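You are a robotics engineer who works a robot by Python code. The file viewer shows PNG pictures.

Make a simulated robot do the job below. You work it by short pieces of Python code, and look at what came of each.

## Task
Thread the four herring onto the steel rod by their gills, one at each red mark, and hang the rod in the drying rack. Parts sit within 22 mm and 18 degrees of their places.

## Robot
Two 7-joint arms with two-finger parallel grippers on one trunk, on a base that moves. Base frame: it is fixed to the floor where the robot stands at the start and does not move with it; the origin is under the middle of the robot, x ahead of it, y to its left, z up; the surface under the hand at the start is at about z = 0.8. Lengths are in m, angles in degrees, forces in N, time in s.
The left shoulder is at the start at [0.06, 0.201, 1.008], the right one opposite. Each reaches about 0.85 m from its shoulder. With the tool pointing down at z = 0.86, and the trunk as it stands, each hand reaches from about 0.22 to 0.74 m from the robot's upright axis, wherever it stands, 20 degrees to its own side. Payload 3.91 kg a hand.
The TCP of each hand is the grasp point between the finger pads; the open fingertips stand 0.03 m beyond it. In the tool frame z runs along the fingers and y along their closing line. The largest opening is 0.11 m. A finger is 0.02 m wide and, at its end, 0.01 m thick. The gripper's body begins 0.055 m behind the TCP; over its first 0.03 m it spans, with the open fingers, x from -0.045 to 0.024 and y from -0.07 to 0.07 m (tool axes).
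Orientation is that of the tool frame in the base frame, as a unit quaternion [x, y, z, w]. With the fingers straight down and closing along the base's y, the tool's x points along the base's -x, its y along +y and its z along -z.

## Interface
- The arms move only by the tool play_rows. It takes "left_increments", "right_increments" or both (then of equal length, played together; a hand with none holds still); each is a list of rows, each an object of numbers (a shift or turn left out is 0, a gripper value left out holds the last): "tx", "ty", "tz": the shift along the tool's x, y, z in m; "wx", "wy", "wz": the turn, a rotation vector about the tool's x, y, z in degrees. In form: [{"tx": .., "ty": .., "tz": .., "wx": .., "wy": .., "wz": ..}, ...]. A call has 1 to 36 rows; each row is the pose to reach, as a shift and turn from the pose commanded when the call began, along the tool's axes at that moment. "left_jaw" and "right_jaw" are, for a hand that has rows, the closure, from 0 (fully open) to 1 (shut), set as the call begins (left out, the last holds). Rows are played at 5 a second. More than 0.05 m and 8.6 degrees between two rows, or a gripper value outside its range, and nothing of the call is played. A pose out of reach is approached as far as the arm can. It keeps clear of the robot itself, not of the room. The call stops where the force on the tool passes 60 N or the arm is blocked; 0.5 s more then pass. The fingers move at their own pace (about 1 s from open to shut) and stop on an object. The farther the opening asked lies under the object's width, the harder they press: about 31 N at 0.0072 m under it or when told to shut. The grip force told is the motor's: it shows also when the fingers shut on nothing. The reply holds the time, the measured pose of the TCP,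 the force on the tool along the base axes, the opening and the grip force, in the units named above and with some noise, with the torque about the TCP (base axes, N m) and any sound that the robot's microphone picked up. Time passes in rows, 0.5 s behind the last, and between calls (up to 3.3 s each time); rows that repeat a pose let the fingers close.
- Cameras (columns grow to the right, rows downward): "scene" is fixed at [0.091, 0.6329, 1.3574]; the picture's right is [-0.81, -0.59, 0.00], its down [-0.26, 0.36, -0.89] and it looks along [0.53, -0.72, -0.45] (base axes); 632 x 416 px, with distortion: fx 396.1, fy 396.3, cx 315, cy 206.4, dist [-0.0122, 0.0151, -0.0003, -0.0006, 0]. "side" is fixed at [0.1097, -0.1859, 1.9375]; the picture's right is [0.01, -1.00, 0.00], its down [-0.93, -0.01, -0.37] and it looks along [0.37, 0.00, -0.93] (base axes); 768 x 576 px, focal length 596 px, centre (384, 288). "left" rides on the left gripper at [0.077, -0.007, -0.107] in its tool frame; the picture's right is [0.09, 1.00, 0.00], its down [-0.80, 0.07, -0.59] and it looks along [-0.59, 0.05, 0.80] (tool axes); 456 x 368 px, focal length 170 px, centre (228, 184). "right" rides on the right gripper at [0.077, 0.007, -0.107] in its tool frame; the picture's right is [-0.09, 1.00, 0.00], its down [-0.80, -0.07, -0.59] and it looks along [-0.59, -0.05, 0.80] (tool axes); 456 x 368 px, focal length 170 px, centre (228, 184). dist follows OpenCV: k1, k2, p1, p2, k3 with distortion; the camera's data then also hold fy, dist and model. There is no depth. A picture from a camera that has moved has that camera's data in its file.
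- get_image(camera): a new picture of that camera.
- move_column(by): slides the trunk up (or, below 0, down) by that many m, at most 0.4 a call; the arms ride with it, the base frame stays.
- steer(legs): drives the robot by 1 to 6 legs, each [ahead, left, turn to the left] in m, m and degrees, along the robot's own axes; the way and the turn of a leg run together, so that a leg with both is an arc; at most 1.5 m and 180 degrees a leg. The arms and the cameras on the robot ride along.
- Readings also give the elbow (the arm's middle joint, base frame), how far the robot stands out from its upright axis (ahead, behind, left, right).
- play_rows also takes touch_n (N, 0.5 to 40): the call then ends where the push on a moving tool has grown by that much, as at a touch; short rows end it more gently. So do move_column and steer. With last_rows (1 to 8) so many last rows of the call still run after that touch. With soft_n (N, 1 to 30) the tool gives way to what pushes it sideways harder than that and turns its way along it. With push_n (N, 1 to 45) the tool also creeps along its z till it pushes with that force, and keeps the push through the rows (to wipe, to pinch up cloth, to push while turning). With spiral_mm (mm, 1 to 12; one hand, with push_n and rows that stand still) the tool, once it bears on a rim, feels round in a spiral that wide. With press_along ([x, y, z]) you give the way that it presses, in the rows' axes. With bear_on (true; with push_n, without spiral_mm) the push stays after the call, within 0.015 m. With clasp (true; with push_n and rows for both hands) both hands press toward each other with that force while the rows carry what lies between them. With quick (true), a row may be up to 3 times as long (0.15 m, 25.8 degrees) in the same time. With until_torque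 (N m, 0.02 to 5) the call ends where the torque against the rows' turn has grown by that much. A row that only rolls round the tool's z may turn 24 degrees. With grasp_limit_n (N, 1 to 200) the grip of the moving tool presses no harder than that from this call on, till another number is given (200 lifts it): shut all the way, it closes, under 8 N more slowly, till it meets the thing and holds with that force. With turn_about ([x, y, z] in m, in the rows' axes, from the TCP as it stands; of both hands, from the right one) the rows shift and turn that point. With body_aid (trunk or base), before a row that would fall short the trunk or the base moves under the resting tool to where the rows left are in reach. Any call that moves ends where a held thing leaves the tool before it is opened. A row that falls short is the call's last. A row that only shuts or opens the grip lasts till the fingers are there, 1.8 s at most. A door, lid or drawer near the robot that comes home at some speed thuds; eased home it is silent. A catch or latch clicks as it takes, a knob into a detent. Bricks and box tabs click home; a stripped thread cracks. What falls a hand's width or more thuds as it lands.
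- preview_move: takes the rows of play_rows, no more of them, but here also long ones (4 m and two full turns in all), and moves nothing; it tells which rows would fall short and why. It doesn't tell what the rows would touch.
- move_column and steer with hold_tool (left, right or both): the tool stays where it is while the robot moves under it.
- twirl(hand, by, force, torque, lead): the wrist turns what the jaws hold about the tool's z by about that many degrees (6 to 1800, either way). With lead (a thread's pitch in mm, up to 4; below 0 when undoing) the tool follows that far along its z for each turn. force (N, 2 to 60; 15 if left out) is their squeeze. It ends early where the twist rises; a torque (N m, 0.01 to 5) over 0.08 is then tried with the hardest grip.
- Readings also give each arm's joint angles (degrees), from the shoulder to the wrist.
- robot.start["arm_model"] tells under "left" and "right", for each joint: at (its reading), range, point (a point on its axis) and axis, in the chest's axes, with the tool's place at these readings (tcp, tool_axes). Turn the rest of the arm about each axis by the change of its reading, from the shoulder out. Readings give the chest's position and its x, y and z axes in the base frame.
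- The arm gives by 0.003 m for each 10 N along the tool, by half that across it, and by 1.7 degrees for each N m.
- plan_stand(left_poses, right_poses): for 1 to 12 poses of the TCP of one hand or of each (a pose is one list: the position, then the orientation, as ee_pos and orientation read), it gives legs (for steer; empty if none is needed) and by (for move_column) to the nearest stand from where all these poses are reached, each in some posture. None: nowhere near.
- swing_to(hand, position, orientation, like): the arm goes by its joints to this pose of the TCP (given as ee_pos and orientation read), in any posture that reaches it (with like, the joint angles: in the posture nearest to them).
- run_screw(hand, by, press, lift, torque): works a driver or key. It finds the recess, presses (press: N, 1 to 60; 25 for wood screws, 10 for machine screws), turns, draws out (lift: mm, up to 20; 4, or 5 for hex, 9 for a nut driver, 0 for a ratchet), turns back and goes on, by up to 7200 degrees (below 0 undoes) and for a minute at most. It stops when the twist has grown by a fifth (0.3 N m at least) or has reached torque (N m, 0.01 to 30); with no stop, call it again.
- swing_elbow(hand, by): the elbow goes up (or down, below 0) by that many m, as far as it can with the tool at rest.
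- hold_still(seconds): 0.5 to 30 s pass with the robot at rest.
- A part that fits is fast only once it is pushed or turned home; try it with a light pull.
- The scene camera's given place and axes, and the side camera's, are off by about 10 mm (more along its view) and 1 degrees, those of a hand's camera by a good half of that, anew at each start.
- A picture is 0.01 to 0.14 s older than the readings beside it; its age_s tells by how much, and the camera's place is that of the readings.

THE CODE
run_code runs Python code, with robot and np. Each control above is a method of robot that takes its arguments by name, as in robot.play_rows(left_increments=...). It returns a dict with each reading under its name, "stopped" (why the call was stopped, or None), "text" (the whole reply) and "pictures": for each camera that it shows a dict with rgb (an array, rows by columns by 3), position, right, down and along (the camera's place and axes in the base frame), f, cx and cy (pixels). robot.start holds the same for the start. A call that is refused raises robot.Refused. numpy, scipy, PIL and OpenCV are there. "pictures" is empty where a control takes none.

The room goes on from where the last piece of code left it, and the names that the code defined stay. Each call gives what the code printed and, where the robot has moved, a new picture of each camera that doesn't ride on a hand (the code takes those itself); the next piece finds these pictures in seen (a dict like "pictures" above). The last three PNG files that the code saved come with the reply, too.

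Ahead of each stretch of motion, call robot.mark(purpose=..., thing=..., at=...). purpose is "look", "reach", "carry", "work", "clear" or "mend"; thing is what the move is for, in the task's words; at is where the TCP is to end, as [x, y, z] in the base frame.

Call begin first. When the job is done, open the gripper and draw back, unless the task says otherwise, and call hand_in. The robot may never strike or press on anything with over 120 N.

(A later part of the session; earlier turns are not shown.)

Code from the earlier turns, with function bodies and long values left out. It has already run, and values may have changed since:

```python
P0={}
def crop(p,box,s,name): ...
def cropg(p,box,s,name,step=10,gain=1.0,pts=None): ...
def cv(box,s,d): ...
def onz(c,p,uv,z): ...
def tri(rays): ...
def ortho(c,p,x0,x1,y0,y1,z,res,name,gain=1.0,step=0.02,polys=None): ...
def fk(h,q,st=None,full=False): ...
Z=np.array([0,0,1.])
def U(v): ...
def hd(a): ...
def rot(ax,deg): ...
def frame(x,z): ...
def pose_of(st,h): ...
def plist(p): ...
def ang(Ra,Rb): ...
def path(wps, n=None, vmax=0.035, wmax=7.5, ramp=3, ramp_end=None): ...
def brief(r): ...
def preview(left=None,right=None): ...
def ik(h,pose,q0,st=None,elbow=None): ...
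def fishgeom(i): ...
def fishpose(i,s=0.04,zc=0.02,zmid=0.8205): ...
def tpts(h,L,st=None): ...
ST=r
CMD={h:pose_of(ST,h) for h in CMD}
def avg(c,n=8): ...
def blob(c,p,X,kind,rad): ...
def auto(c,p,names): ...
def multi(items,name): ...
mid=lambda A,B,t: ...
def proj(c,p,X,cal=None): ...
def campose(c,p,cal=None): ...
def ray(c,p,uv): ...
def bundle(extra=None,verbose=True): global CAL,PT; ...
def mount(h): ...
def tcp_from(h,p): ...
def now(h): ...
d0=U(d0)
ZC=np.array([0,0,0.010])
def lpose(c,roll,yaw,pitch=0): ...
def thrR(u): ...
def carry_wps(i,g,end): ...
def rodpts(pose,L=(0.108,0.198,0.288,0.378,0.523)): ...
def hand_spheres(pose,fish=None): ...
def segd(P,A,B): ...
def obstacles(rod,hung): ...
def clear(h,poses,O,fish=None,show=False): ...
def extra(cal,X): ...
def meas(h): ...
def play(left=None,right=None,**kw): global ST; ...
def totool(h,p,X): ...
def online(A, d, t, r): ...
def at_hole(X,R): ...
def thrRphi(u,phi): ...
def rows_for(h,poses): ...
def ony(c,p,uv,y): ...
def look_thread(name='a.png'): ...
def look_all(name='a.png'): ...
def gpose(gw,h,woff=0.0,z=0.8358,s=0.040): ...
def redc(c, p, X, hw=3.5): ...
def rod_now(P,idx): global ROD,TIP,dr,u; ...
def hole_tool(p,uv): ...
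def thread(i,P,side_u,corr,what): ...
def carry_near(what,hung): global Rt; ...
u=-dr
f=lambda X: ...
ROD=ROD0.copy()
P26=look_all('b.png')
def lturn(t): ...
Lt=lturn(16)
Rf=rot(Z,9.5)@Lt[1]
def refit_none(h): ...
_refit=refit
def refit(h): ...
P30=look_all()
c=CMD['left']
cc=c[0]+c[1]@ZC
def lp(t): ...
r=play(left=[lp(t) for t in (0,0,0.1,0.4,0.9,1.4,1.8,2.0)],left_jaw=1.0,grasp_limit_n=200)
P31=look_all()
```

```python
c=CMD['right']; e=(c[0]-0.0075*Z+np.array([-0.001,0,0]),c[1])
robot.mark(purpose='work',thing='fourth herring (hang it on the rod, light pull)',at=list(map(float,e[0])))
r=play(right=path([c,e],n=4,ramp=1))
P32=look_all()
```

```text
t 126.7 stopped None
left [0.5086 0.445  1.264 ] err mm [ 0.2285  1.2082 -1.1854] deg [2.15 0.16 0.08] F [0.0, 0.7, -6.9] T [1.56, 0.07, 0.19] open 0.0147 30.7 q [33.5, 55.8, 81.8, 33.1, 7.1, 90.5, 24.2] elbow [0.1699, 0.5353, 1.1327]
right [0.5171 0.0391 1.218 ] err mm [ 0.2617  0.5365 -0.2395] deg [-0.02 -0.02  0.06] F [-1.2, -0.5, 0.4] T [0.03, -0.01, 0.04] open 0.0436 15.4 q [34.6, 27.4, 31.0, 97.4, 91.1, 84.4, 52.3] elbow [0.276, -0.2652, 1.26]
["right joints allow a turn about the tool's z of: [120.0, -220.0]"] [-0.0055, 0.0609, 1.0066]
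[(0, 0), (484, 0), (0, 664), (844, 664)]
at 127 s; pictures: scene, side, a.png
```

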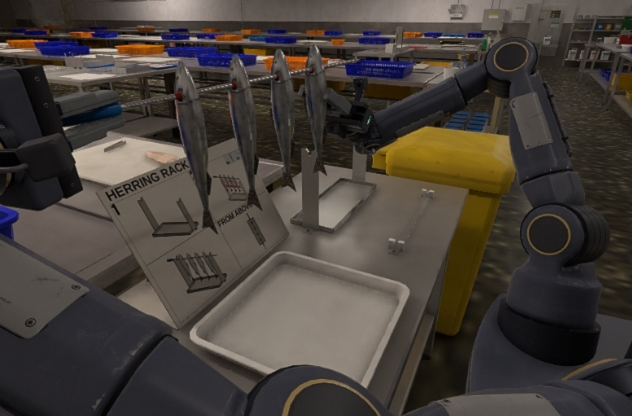

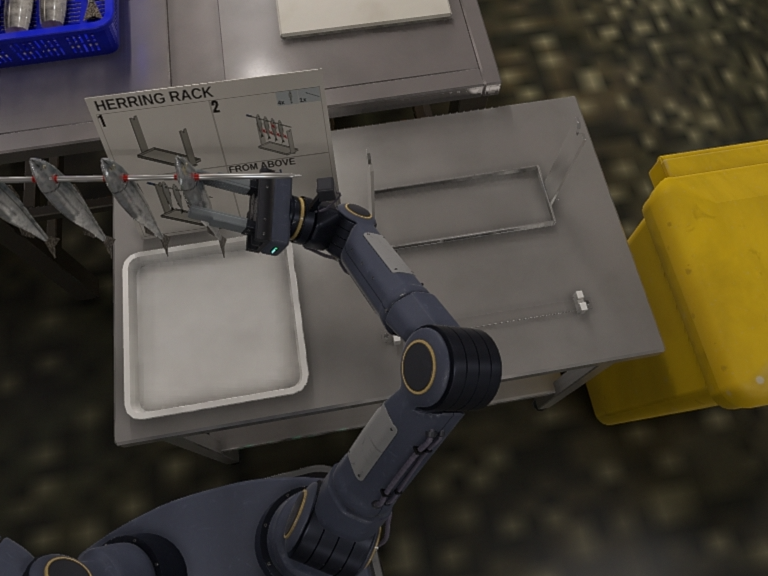

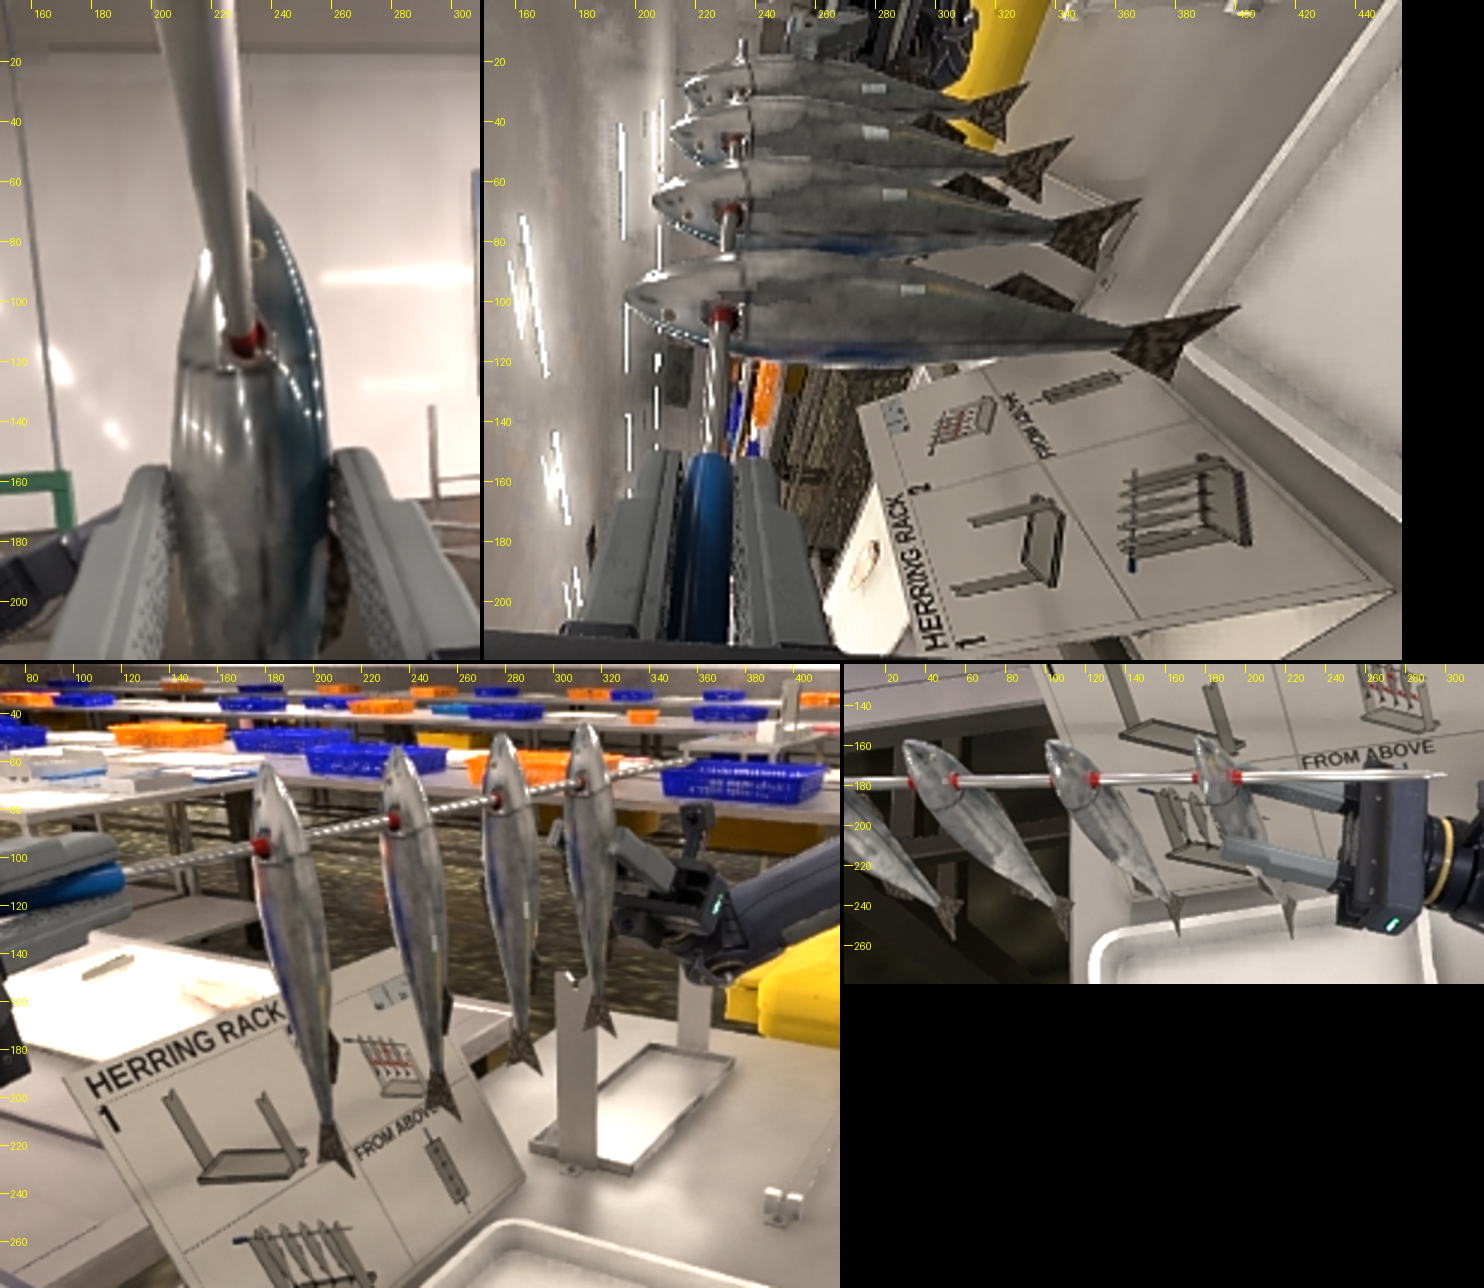

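```python
r=robot.hold_still(seconds=1.5); ST=r; brief(r)
# where the right hand waits: near the robot, looking at the rack
Rw=frame(Z,hd(5)*np.cos(np.radians(5))-np.sin(np.radians(5))*Z)
c=CMD['right']
for tgt in [(np.array([0.33,-0.33,1.17]),frame(hd(150),np.array([0,0.3,-1.]))),(np.array([0.36,-0.36,1.2]),frame(Z,hd(35)))]:
    pr=[c]+path([c,(c[0]-0.055*u-0.025*Z,c[1]),tgt],vmax=0.03,wmax=7); print(len(pr)); preview(right=pr); clear('right',pr[4:],obstacles(ROD,4))
    print(ik('right',tgt,np.array(ST['right_joint angles'])))
```

```text
t 128.2 stopped None
left [0.5086 0.445  1.2641] err mm [ 0.2285  1.2082 -1.0854] deg [2.08 0.15 0.23] F [1.0, 0.7, -7.1] T [1.5, 0.03, 0.19] open 0.0147 31.4 q [33.5, 55.8, 81.8, 33.2, 7.1, 90.4, 24.2] elbow [0.1699, 0.5353, 1.1327]
right [0.517  0.0394 1.2179] err mm [ 0.0732  0.7369 -0.3896] deg [-0.05 -0.12  0.19] F [-1.3, -1.0, -0.2] T [0.05, -0.03, 0.04] open 0.0434 15.2 q [34.6, 27.4, 31.0, 97.4, 91.1, 84.4, 52.3] elbow [0.276, -0.2652, 1.26]
['left_mean force: [0.6, 0.66, -6.57]', 'right_mean force: [-0.26, -0.71, 0.2]'] [-0.0055, 0.0609, 1.0066]
26
right hand would fall short: row 16, 17, 18, 19, 20, 21, 22, 23, 24, 25, 26 (row 16: joint 6 at its end (1 is at the shoulder); short by 0.004 m and 2.0 degrees; another posture of the arm reaches the last pose; with body_aid the robot looks for a place from which the rows are in reach)
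{'rod': (0.061, 0), 'fish3': (0.041, 0)}
(array([ 56.4051, -10.059 ,   4.8714,  78.4296,   1.9128, 105.8631,  -7.8332]), np.float64(0.003195017065447135))
20
every row is in reach
{'rod': (0.057, 3), 'fish3': (0.039, 0)}
(array([ 75.5144,  -5.1625, -14.5645, 100.2171,  79.9319, 108.0066,  63.3403]), np.float64(0.0014323923069490844))
at 128 s; pictures: scene, side
```

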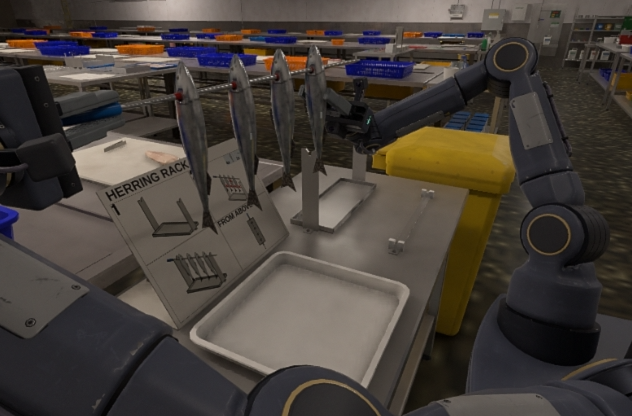

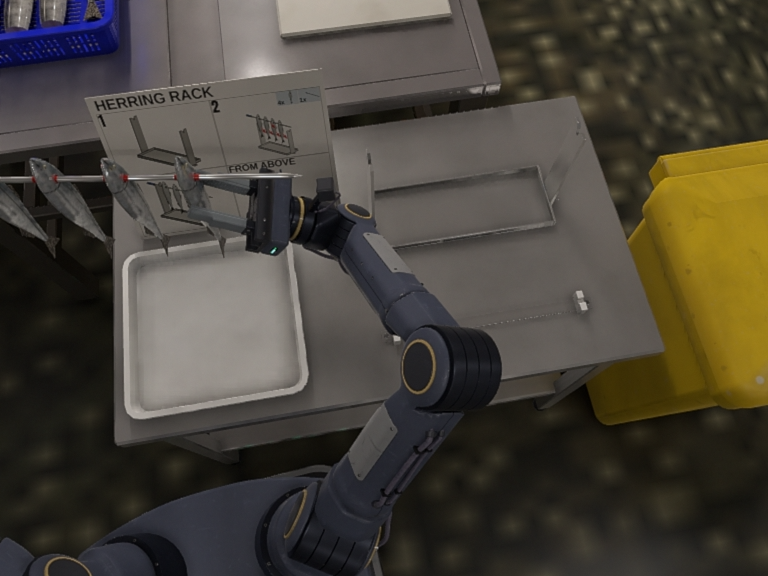

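```python
c=CMD['right']; tgt=(np.array([0.36,-0.35,1.19]),frame(Z,hd(38)))
pr=[c]+path([c,(c[0]-0.055*u-0.025*Z,c[1]),tgt],vmax=0.033,wmax=7)
if preview(right=pr)['text'].startswith('every'):
    robot.mark(purpose='clear',thing='fourth herring',at=list(map(float,tgt[0])))
    r=play(right=pr,right_jaw=0.0)
P33=look_all()
multi([(P33['side'],(0,140,320,210),4.5,dict(gain=1.6,step=20,pts=proj('side',P33['side'],ROD))),(P33['scene'],(90,40,380,120),5,dict(gain=1.8,step=20,pts=proj('scene',P33['scene'],ROD))),(P33['right'],(0,40,456,220),3,dict(step=20,pts=proj('right',P33['right'],np.array([PT['vL'],PT['vR']]))))],'b.png')
```

```text
every row is in reach
t 133.1 stopped None
left [0.5084 0.4443 1.2641] err mm [ 0.0285  0.5082 -1.0854] deg [ 2.06  0.22 -0.02] F [0.0, 0.4, -6.6] T [1.46, -0.02, 0.01] open 0.0148 30.8 q [33.1, 56.1, 81.8, 32.6, 7.1, 90.8, 24.2] elbow [0.1729, 0.5324, 1.1319]
right [ 0.3605 -0.35    1.1903] err mm [0.5 0.  0.3] deg [ 0.03 -0.08 -0.03] F [-0.1, 0.0, 0.2] T [0.03, 0.02, -0.01] open 0.11 0.1 q [84.2, -4.1, -5.5, 101.4, 78.9, 110.1, 60.8] elbow [0.1209, -0.2112, 1.3373]
["right joints allow a turn about the tool's z of: [110.0, -230.0]"] [-0.0062, 0.0605, 1.0066]
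[(0, 0), (484, 0), (0, 664), (844, 664)]
[(0, 0), (0, 319), (0, 723)]
at 133 s; pictures: scene, side, a.png, b.png
```

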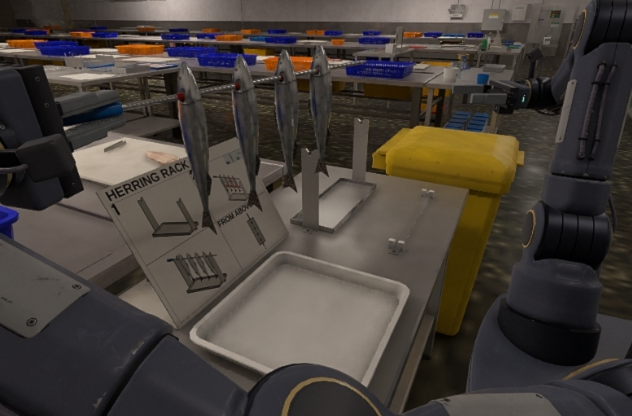

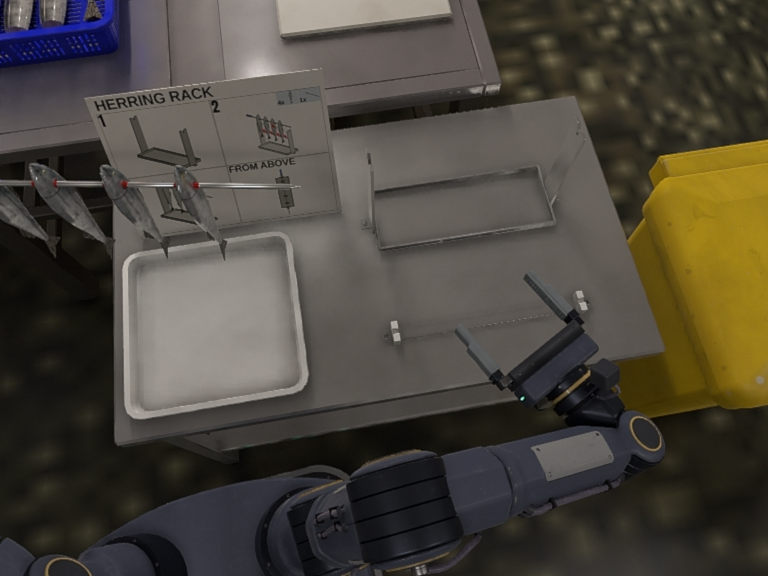

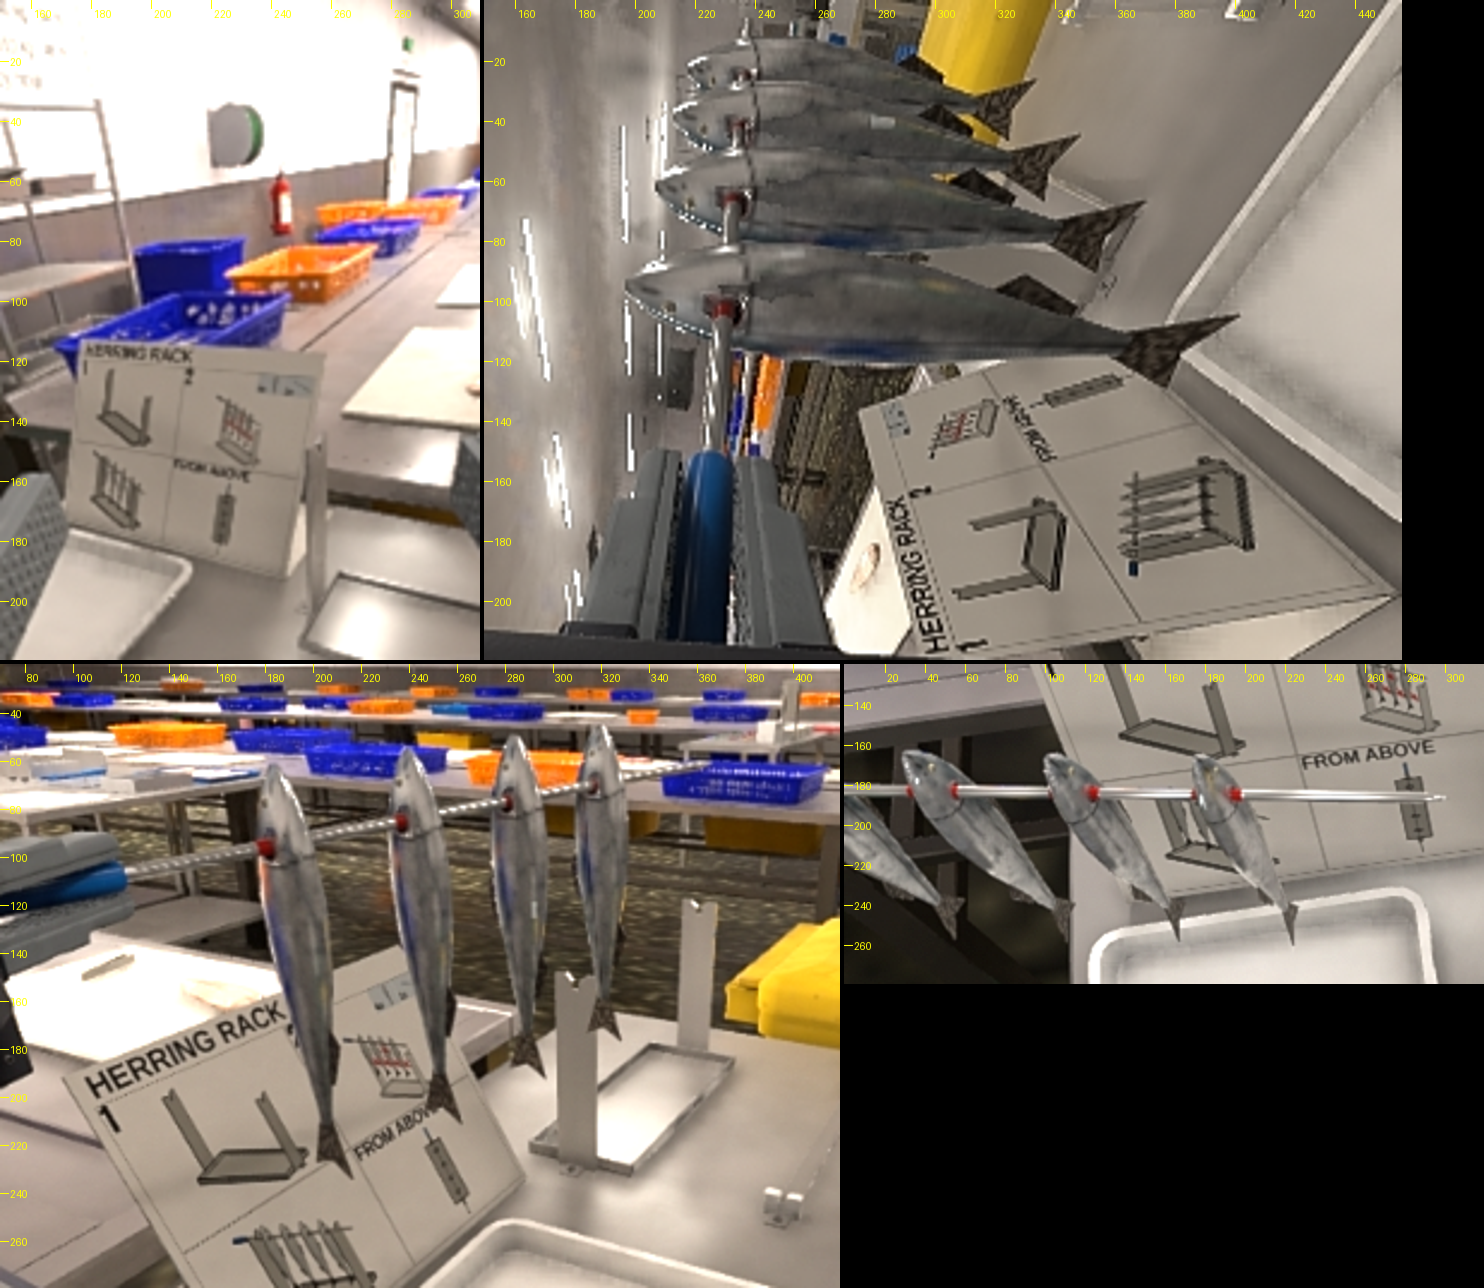

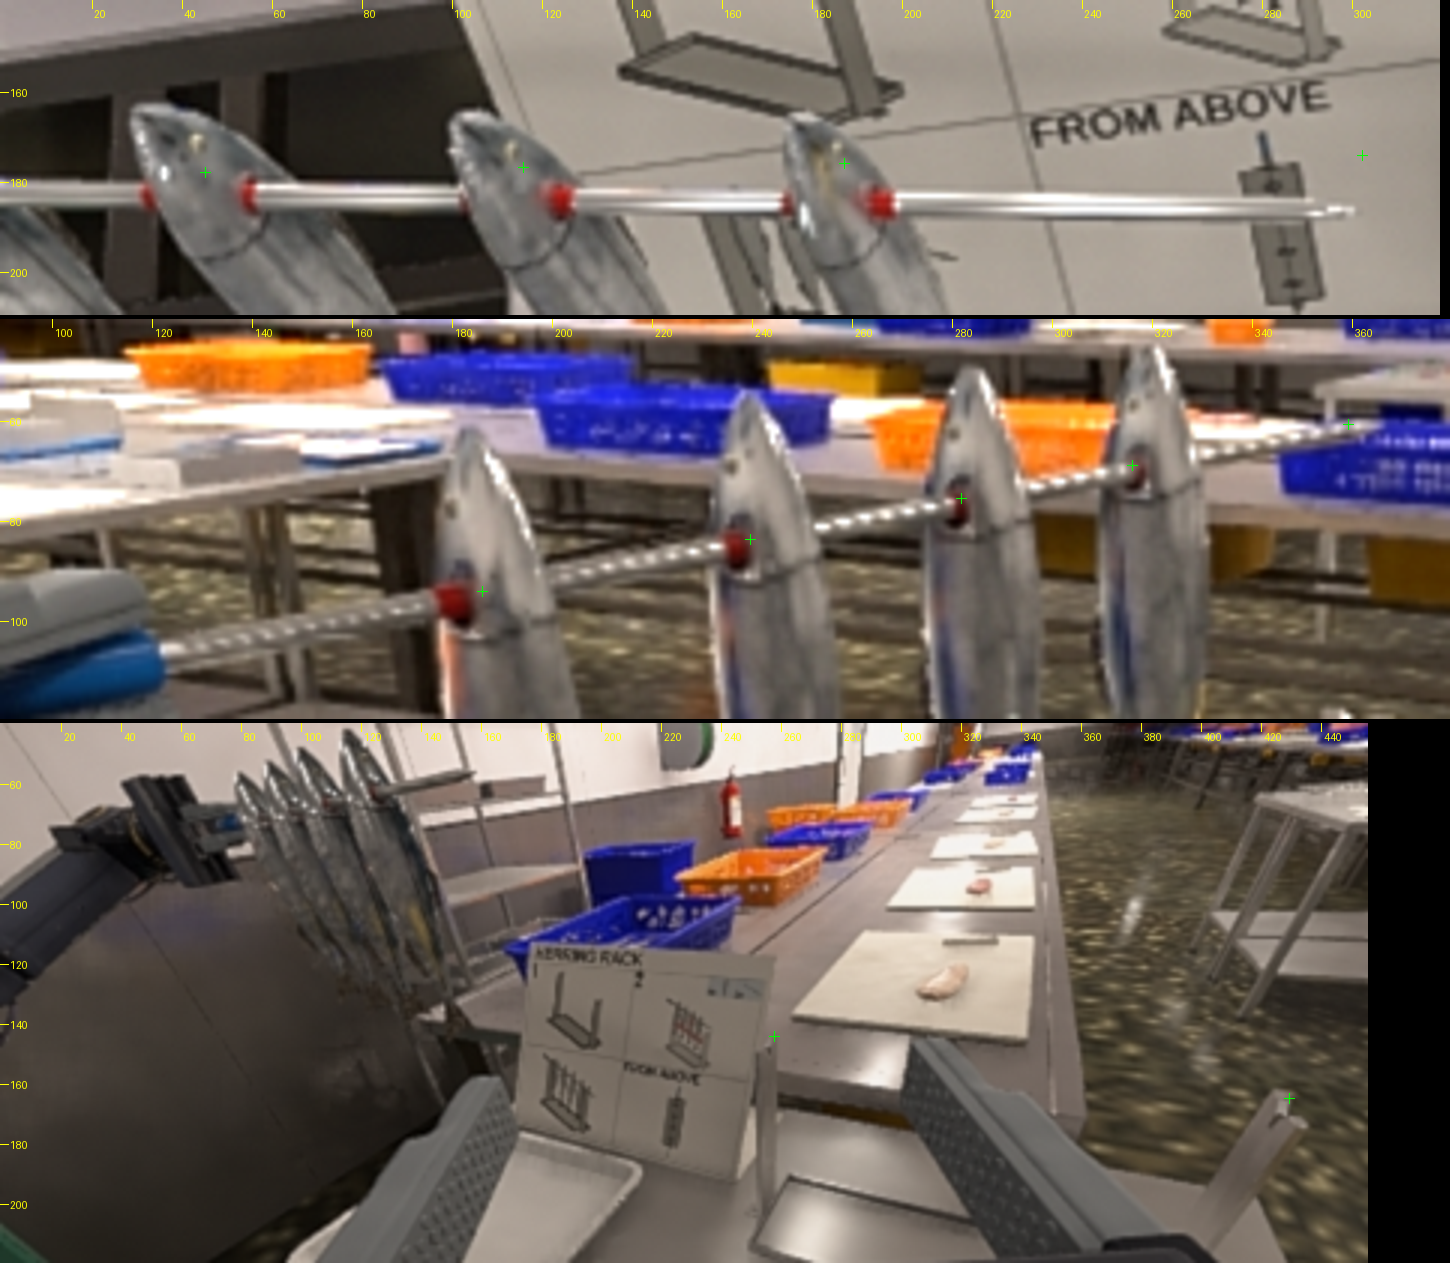

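```python
def rodrow(p,x0,x1,y0,y1):
    a=p['rgb'][y0:y1,x0:x1].astype(float).mean(axis=(1,2)); w=np.clip(a-np.median(a)-10,0,None); return float((w*(np.arange(y0,y1)+.5)).sum()/w.sum())
Pa={c:avg(c,4) for c in ('side','left')}
r=robot.hold_still(seconds=1.0); ST=r; brief(r)
P34={c:avg(c,4) for c in P0}
print([round(rodrow(P['side'],240,270,176,196),2) for P in (P33,Pa,P34)])
for P in (P26,P31,P32,P33,P34): print(tcp_from('left',P['left'])[1][:,1])
multi([(P['left'],(205,0,255,220),5.8,dict(step=20,gain=1.3)) for P in (P30,P31,P32,P33,P34)],'a.png')
```

```text
t 134.1 stopped None
left [0.5083 0.4443 1.2642] err mm [-0.0715  0.5082 -0.9854] deg [ 2.06  0.22 -0.02] F [0.1, 0.2, -6.7] T [1.46, 0.01, 0.0] open 0.0148 30.7 q [33.1, 56.1, 81.8, 32.6, 7.1, 90.8, 24.2] elbow [0.1729, 0.5324, 1.1319]
right [ 0.3609 -0.3503  1.1907] err mm [ 0.7347 -0.2778  0.7425] deg [ 0.15 -0.2   0.03] F [0.5, 0.1, 0.1] T [-0.05, -0.03, -0.03] open 0.11 0.0 q [84.1, -4.1, -5.5, 101.3, 79.0, 110.1, 60.9] elbow [0.1209, -0.2112, 1.3373]
['left_mean force: [0.09, 0.0, -6.53]', 'right_mean force: [-0.06, -0.06, -0.02]'] [-0.0062, 0.0604, 1.0066]
[185.83, 185.83, 185.21]
[-0.001  -0.0322 -0.9995]
[-0.0032 -0.0559 -0.9984]
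[-0.003  -0.0416 -0.9991]
[-0.0027 -0.0443 -0.999 ]
[-0.0025 -0.0442 -0.999 ]
[(0, 0), (294, 0), (588, 0), (882, 0), (1176, 0)]
at 134 s; pictures: scene, side, a.png
```

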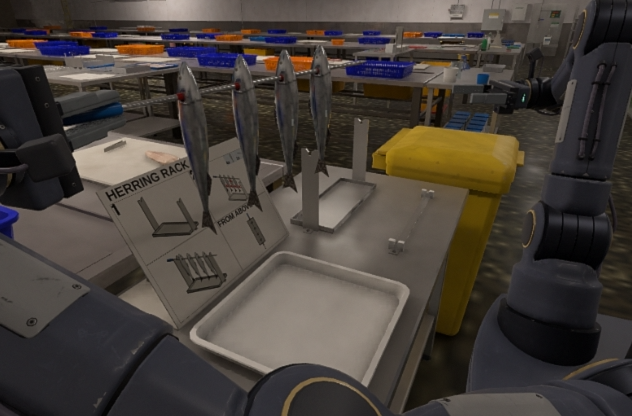

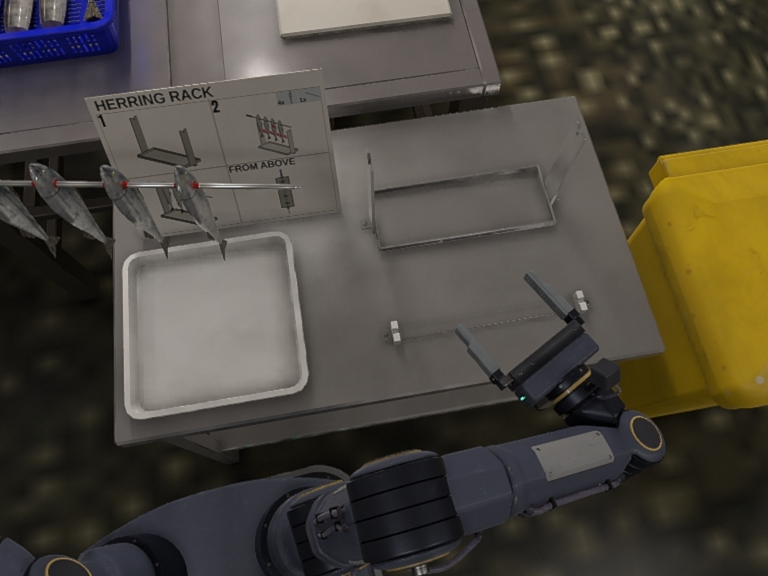

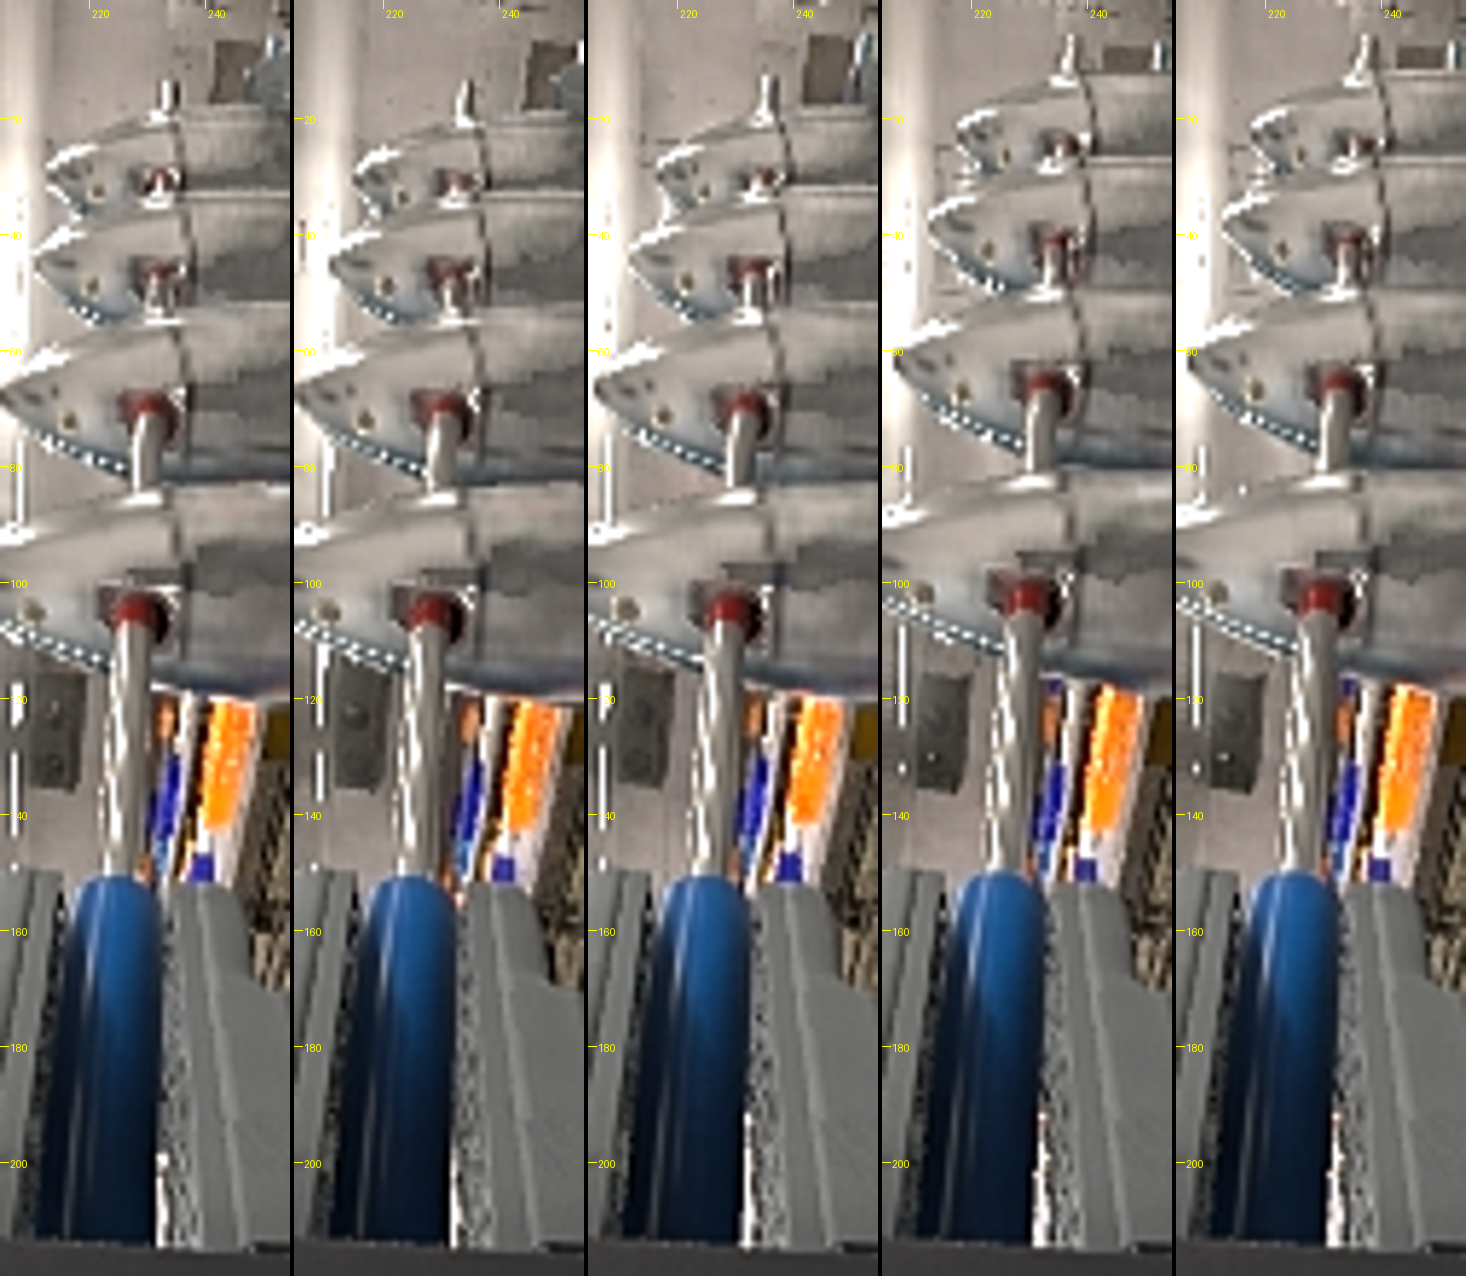

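```python
def plane(c,p,a,b_):
    t,d1=ray(c,p,a); _,d2=ray(c,p,b_); return t,U(np.cross(d1,d2))
def hit(rr,pl): t,d=rr; return t+d*((pl[0]-t)@pl[1])/(d@pl[1])
pl_=plane('scene',P33['scene'],(90+165/5,40+(652-319)/5),(90+1320/5,40+(434-319)/5))
Q=np.array([hit(ray('side',P33['side'],uv),pl_) for uv in [(44.3,183.1),(114.6,184.2),(186.3,185.2),(301,187.1)]]); print(Q)
dr=U(Q[3]-Q[0]); u=-dr; M1=Q[0]-0.09*dr; print(dr,M1)
dR=PT['vR']-PT['vL']; dR[2]=0; dR=U(U(dR)+d0); nR=np.cross(Z,dR); print(dR,nR)
NL=PT['vL']-0.0125*nR; NR=PT['vR']-0.0125*nR; MID=(NL+NR)/2; print(NL,NR)
c=CMD['left']; cc=c[0]+c[1]@ZC
yaw=np.degrees(np.arctan2(dR[1],dR[0])-np.arctan2(dr[1],dr[0]))-0.5
M1h=MID-0.135*dR; M1h[2]=1.067
cend=M1h-rot(Z,yaw)@(M1-cc); print(yaw,cc,cend)
from scipy.special import comb
B=np.array([cc,[0.50,0.2,1.21],cend-0.21*nR-0.06*dR+0.04*Z,cend-0.15*nR+0.02*dR+0.01*Z,cend-0.07*nR+0.003*Z,cend])
def bez(t): n=len(B)-1; return sum(comb(n,i)*np.outer((1-t)**(n-i)*t**i,B[i]) for i in range(n+1))
tt=np.linspace(0,1,500); Ls=np.r_[0,np.cumsum(np.linalg.norm(np.diff(bez(tt),axis=0),axis=1))]
i=np.arange(36)+.5; v=np.sin(np.pi/2*np.clip(i/8,0,1))**2*np.sin(np.pi/2*np.clip((36-i)/26,0,1))**1.2
sfrac=np.cumsum(v)/v.sum(); C=bez(np.interp(sfrac*Ls[-1],Ls,tt))
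pl=[]; gap=[]
for k,(X,s) in enumerate(zip(C,sfrac)):
    Y=rot(Z,yaw*s); R=Y@rot(u,1.0*min(1,(k+1)/6))@c[1]; pl.append((X-R@ZC,R))
    F=np.array([X+Y@(M1-cc+0.09*j*dr) for j in range(4)])
    gap.append(round(min(np.hypot(max(abs((f_-N)@nR)-0.05,0),max(abs((f_-N)@dR)-0.015,0)) for f_ in F for N in (NL,NR)),3))
print(Ls[-1],np.array(gap)); A=np.diff(np.r_[[cc,cc],C,C[-1:]],2,axis=0)*25; print('acc',abs(A).max(0),'step',np.linalg.norm(np.diff(C,axis=0),axis=1).max())
O=obstacles(ROD,0); O.pop('rod'); clear('left',pl,O); r=preview(left=pl)
```

```text
[[ 0.5068  0.2365  1.2693]
 [ 0.5049  0.1474  1.2706]
 [ 0.5031  0.0571  1.2718]
 [ 0.4997 -0.0865  1.274 ]]
[-0.0221 -0.9997  0.0145] [0.5088 0.3264 1.268 ]
[ 0.1784 -0.984   0.    ] [ 0.984   0.1784 -0.    ]
[ 0.7008 -0.1648  1.0383] [ 0.77   -0.5388  1.0371]
11.039875494438519 [0.5117 0.4344 1.2659] [ 0.6935 -0.1124  1.065 ]
0.7165872537099371 [0.26  0.258 0.252 0.241 0.225 0.206 0.184 0.164 0.148 0.137 0.132 0.133 0.132 0.127 0.128 0.127 0.12  0.118 0.115 0.107 0.098 0.09  0.078 0.067 0.057 0.048
 0.042 0.04  0.039 0.04  0.04  0.04  0.04  0.04  0.04  0.04 ]
acc [0.0608 0.1559 0.0419] step 0.0331454891729735
{'postL': (0.002, 31)}
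every row is in reach
at 134 s; pictures: scene, side
```

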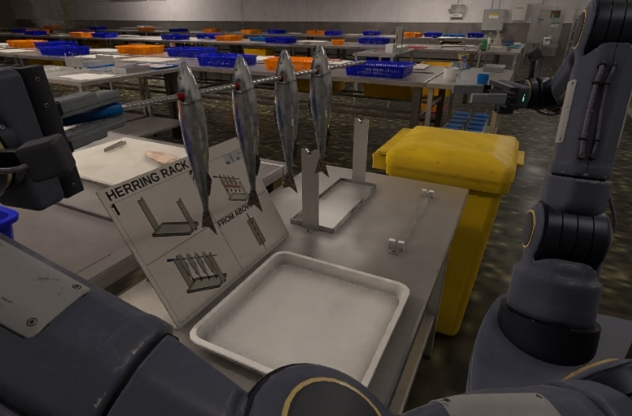

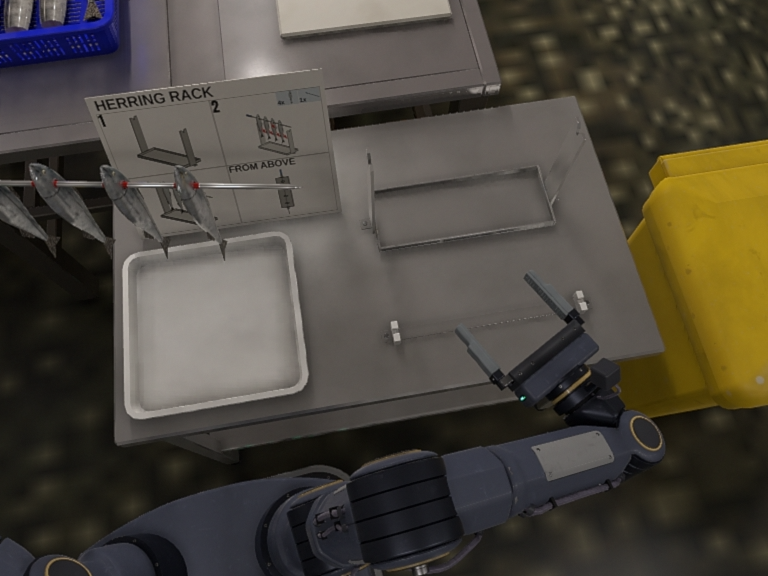

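```python
robot.mark(purpose='carry',thing='steel rod with the four herring',at=list(map(float,pl[-1][0]-0.045*Z)))
r=play(left=pl)
def look_rack():
    P={c:avg(c,4) for c in P0}
    multi([(P['side'],(310,85,650,215),4.4,dict(gain=1.7,step=20)),(P['right'],(200,100,456,240),5.8,dict(step=20,gain=1.1))],'a.png')
    multi([(P['scene'],(260,85,400,245),5,dict(gain=1.8,step=20)),(P['left'],(180,0,400,220),3.6,dict(step=20))],'b.png')
    return P
P35=look_rack()
```

```text
t 142.3 stopped None
left [ 0.6883 -0.1063  1.0632] err mm [-0.1081 -2.4555 -1.0686] deg [-0.42 -0.91  0.04] F [0.1, 0.1, -2.2] T [0.45, -0.45, 0.01] open 0.0251 27.0 q [-17.0, 92.3, 72.2, 35.2, 4.4, 22.4, 0.0] elbow [0.3351, 0.2594, 1.0288]
right [ 0.3612 -0.3516  1.1902] err mm [ 1.0347 -1.5778  0.2425] deg [ 0.23 -0.17 -0.04] F [-0.1, 0.0, 0.3] T [0.01, 0.0, 0.01] open 0.11 0.1 q [87.0, -4.3, -2.8, 101.3, 79.2, 110.3, 61.1] elbow [0.125, -0.2064, 1.332]
["left joints allow a turn about the tool's z of: [200.0, -190.0]"] [-0.0048, 0.0585, 1.007]
[(0, 0), (0, 576)]
[(0, 0), (704, 0)]
at 142 s; pictures: scene, side, a.png, b.png
```

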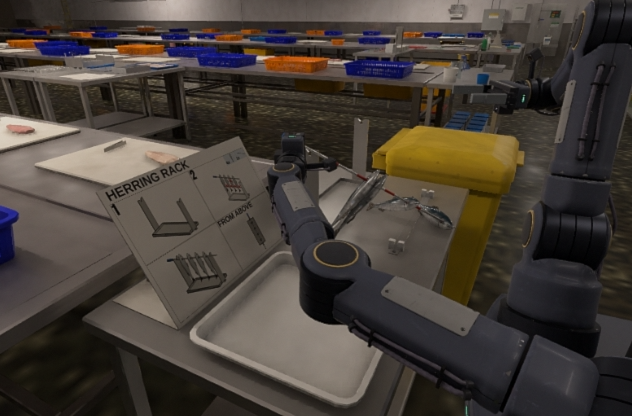

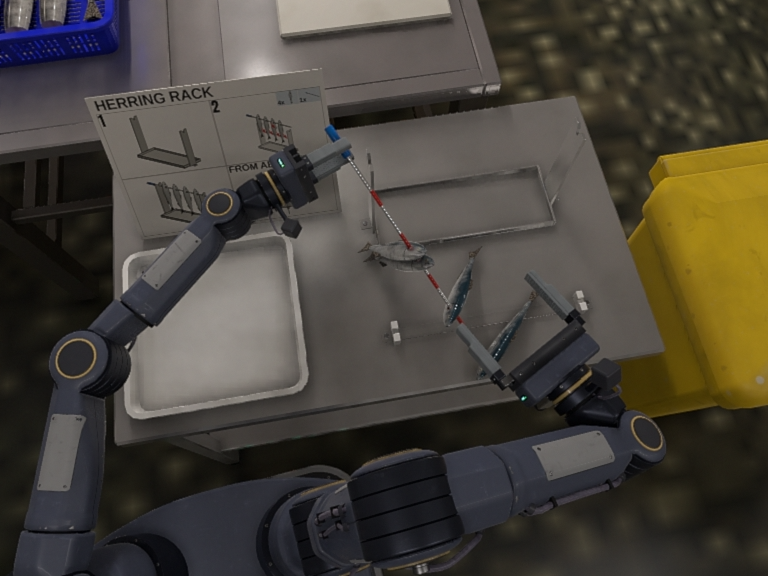

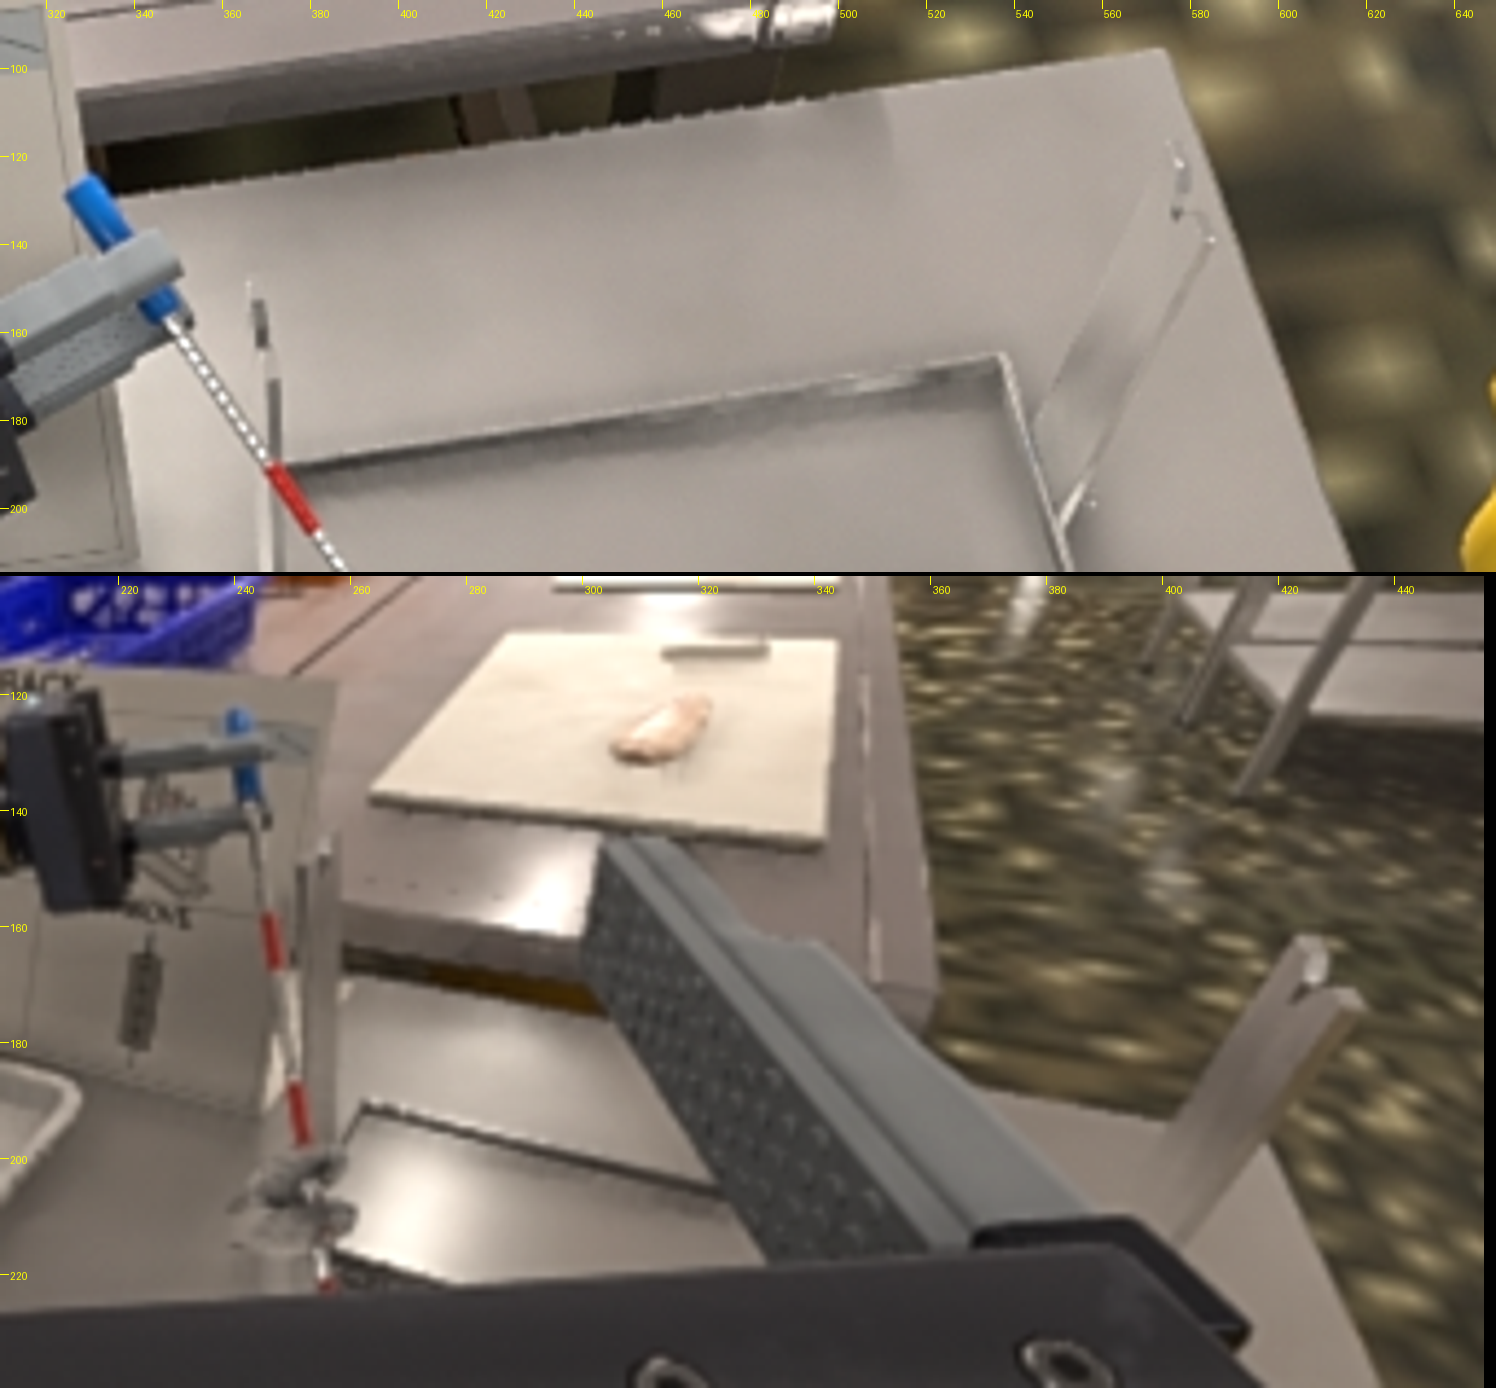

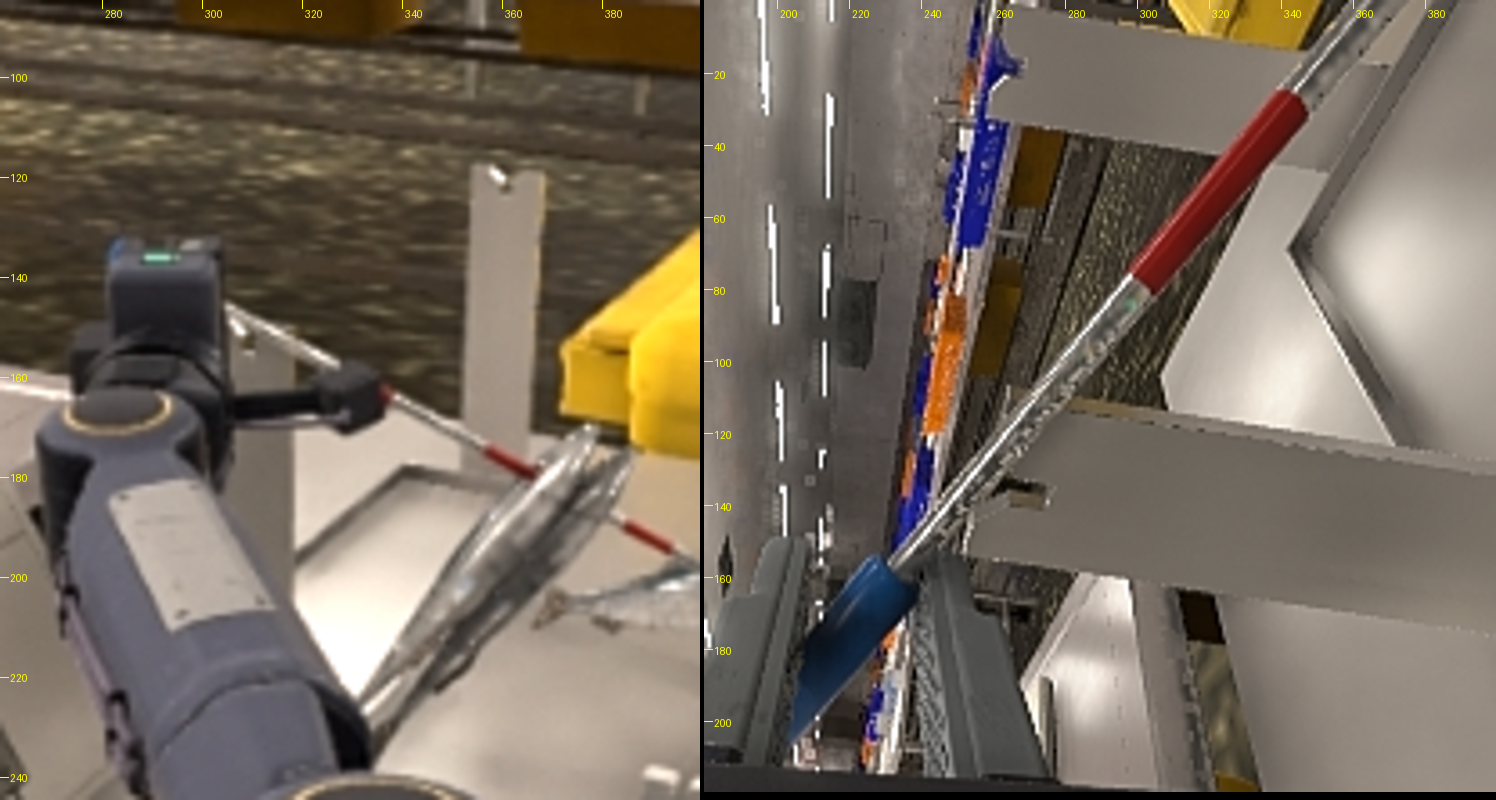

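```python
print(ST['text'])
P35={c:avg(c,6) for c in P0}
cropg(P35['side'],(340,200,600,420),5.5,'a.png',step=20,gain=1.7)
cropg(P35['scene'],(300,140,480,270),8,'b.png',step=20,gain=1.8)
multi([(P35['left'],(0,0,456,260),2.5,dict(step=20)),(P35['right'],(0,60,456,280),2.5,dict(step=20))],'c.png')
```

```text
clock: 142.3
left_ee_pos: [0.6883, -0.1063, 1.0632]
left_orientation: [0.189, -0.65, 0.713, -0.182]
left_contact_force: [0.1, 0.1, -2.2]
left_wrist_torque: [0.45, -0.45, 0.01]
left_opening: 0.0251
left_gripper_force: 27.0
left_joint angles: [-17.0, 92.3, 72.2, 35.2, 4.4, 22.4, 0.0]
left_elbow: [0.3351, 0.2594, 1.0288]
right_ee_pos: [0.3612, -0.3516, 1.1902]
right_orientation: [0.667, 0.229, 0.67, -0.231]
right_contact_force: [-0.1, 0.0, 0.3]
right_wrist_torque: [0.01, 0.0, 0.01]
right_opening: 0.11
right_gripper_force: 0.1
right_joint angles: [87.0, -4.3, -2.8, 101.3, 79.2, 110.3, 61.1]
right_elbow: [0.125, -0.2064, 1.332]
left joints allow a turn about the tool's z of: [200.0, -190.0]
trunk travel left (down, up): [-0.451, 0.139]
robot x, y, heading: [-0.0078, 0.0582, 15.0]
stands out: [0.659, 0.287, 0.288, 0.634]
chest position: [-0.0048, 0.0585, 1.007]
chest axes: [[0.9662, 0.258, -0.0016], [-0.2579, 0.9662, 0.0017], [0.002, -0.0012, 1.0]]
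[(0, 0), (0, 654)]
at 142 s; pictures: a.png, b.png, c.png
```

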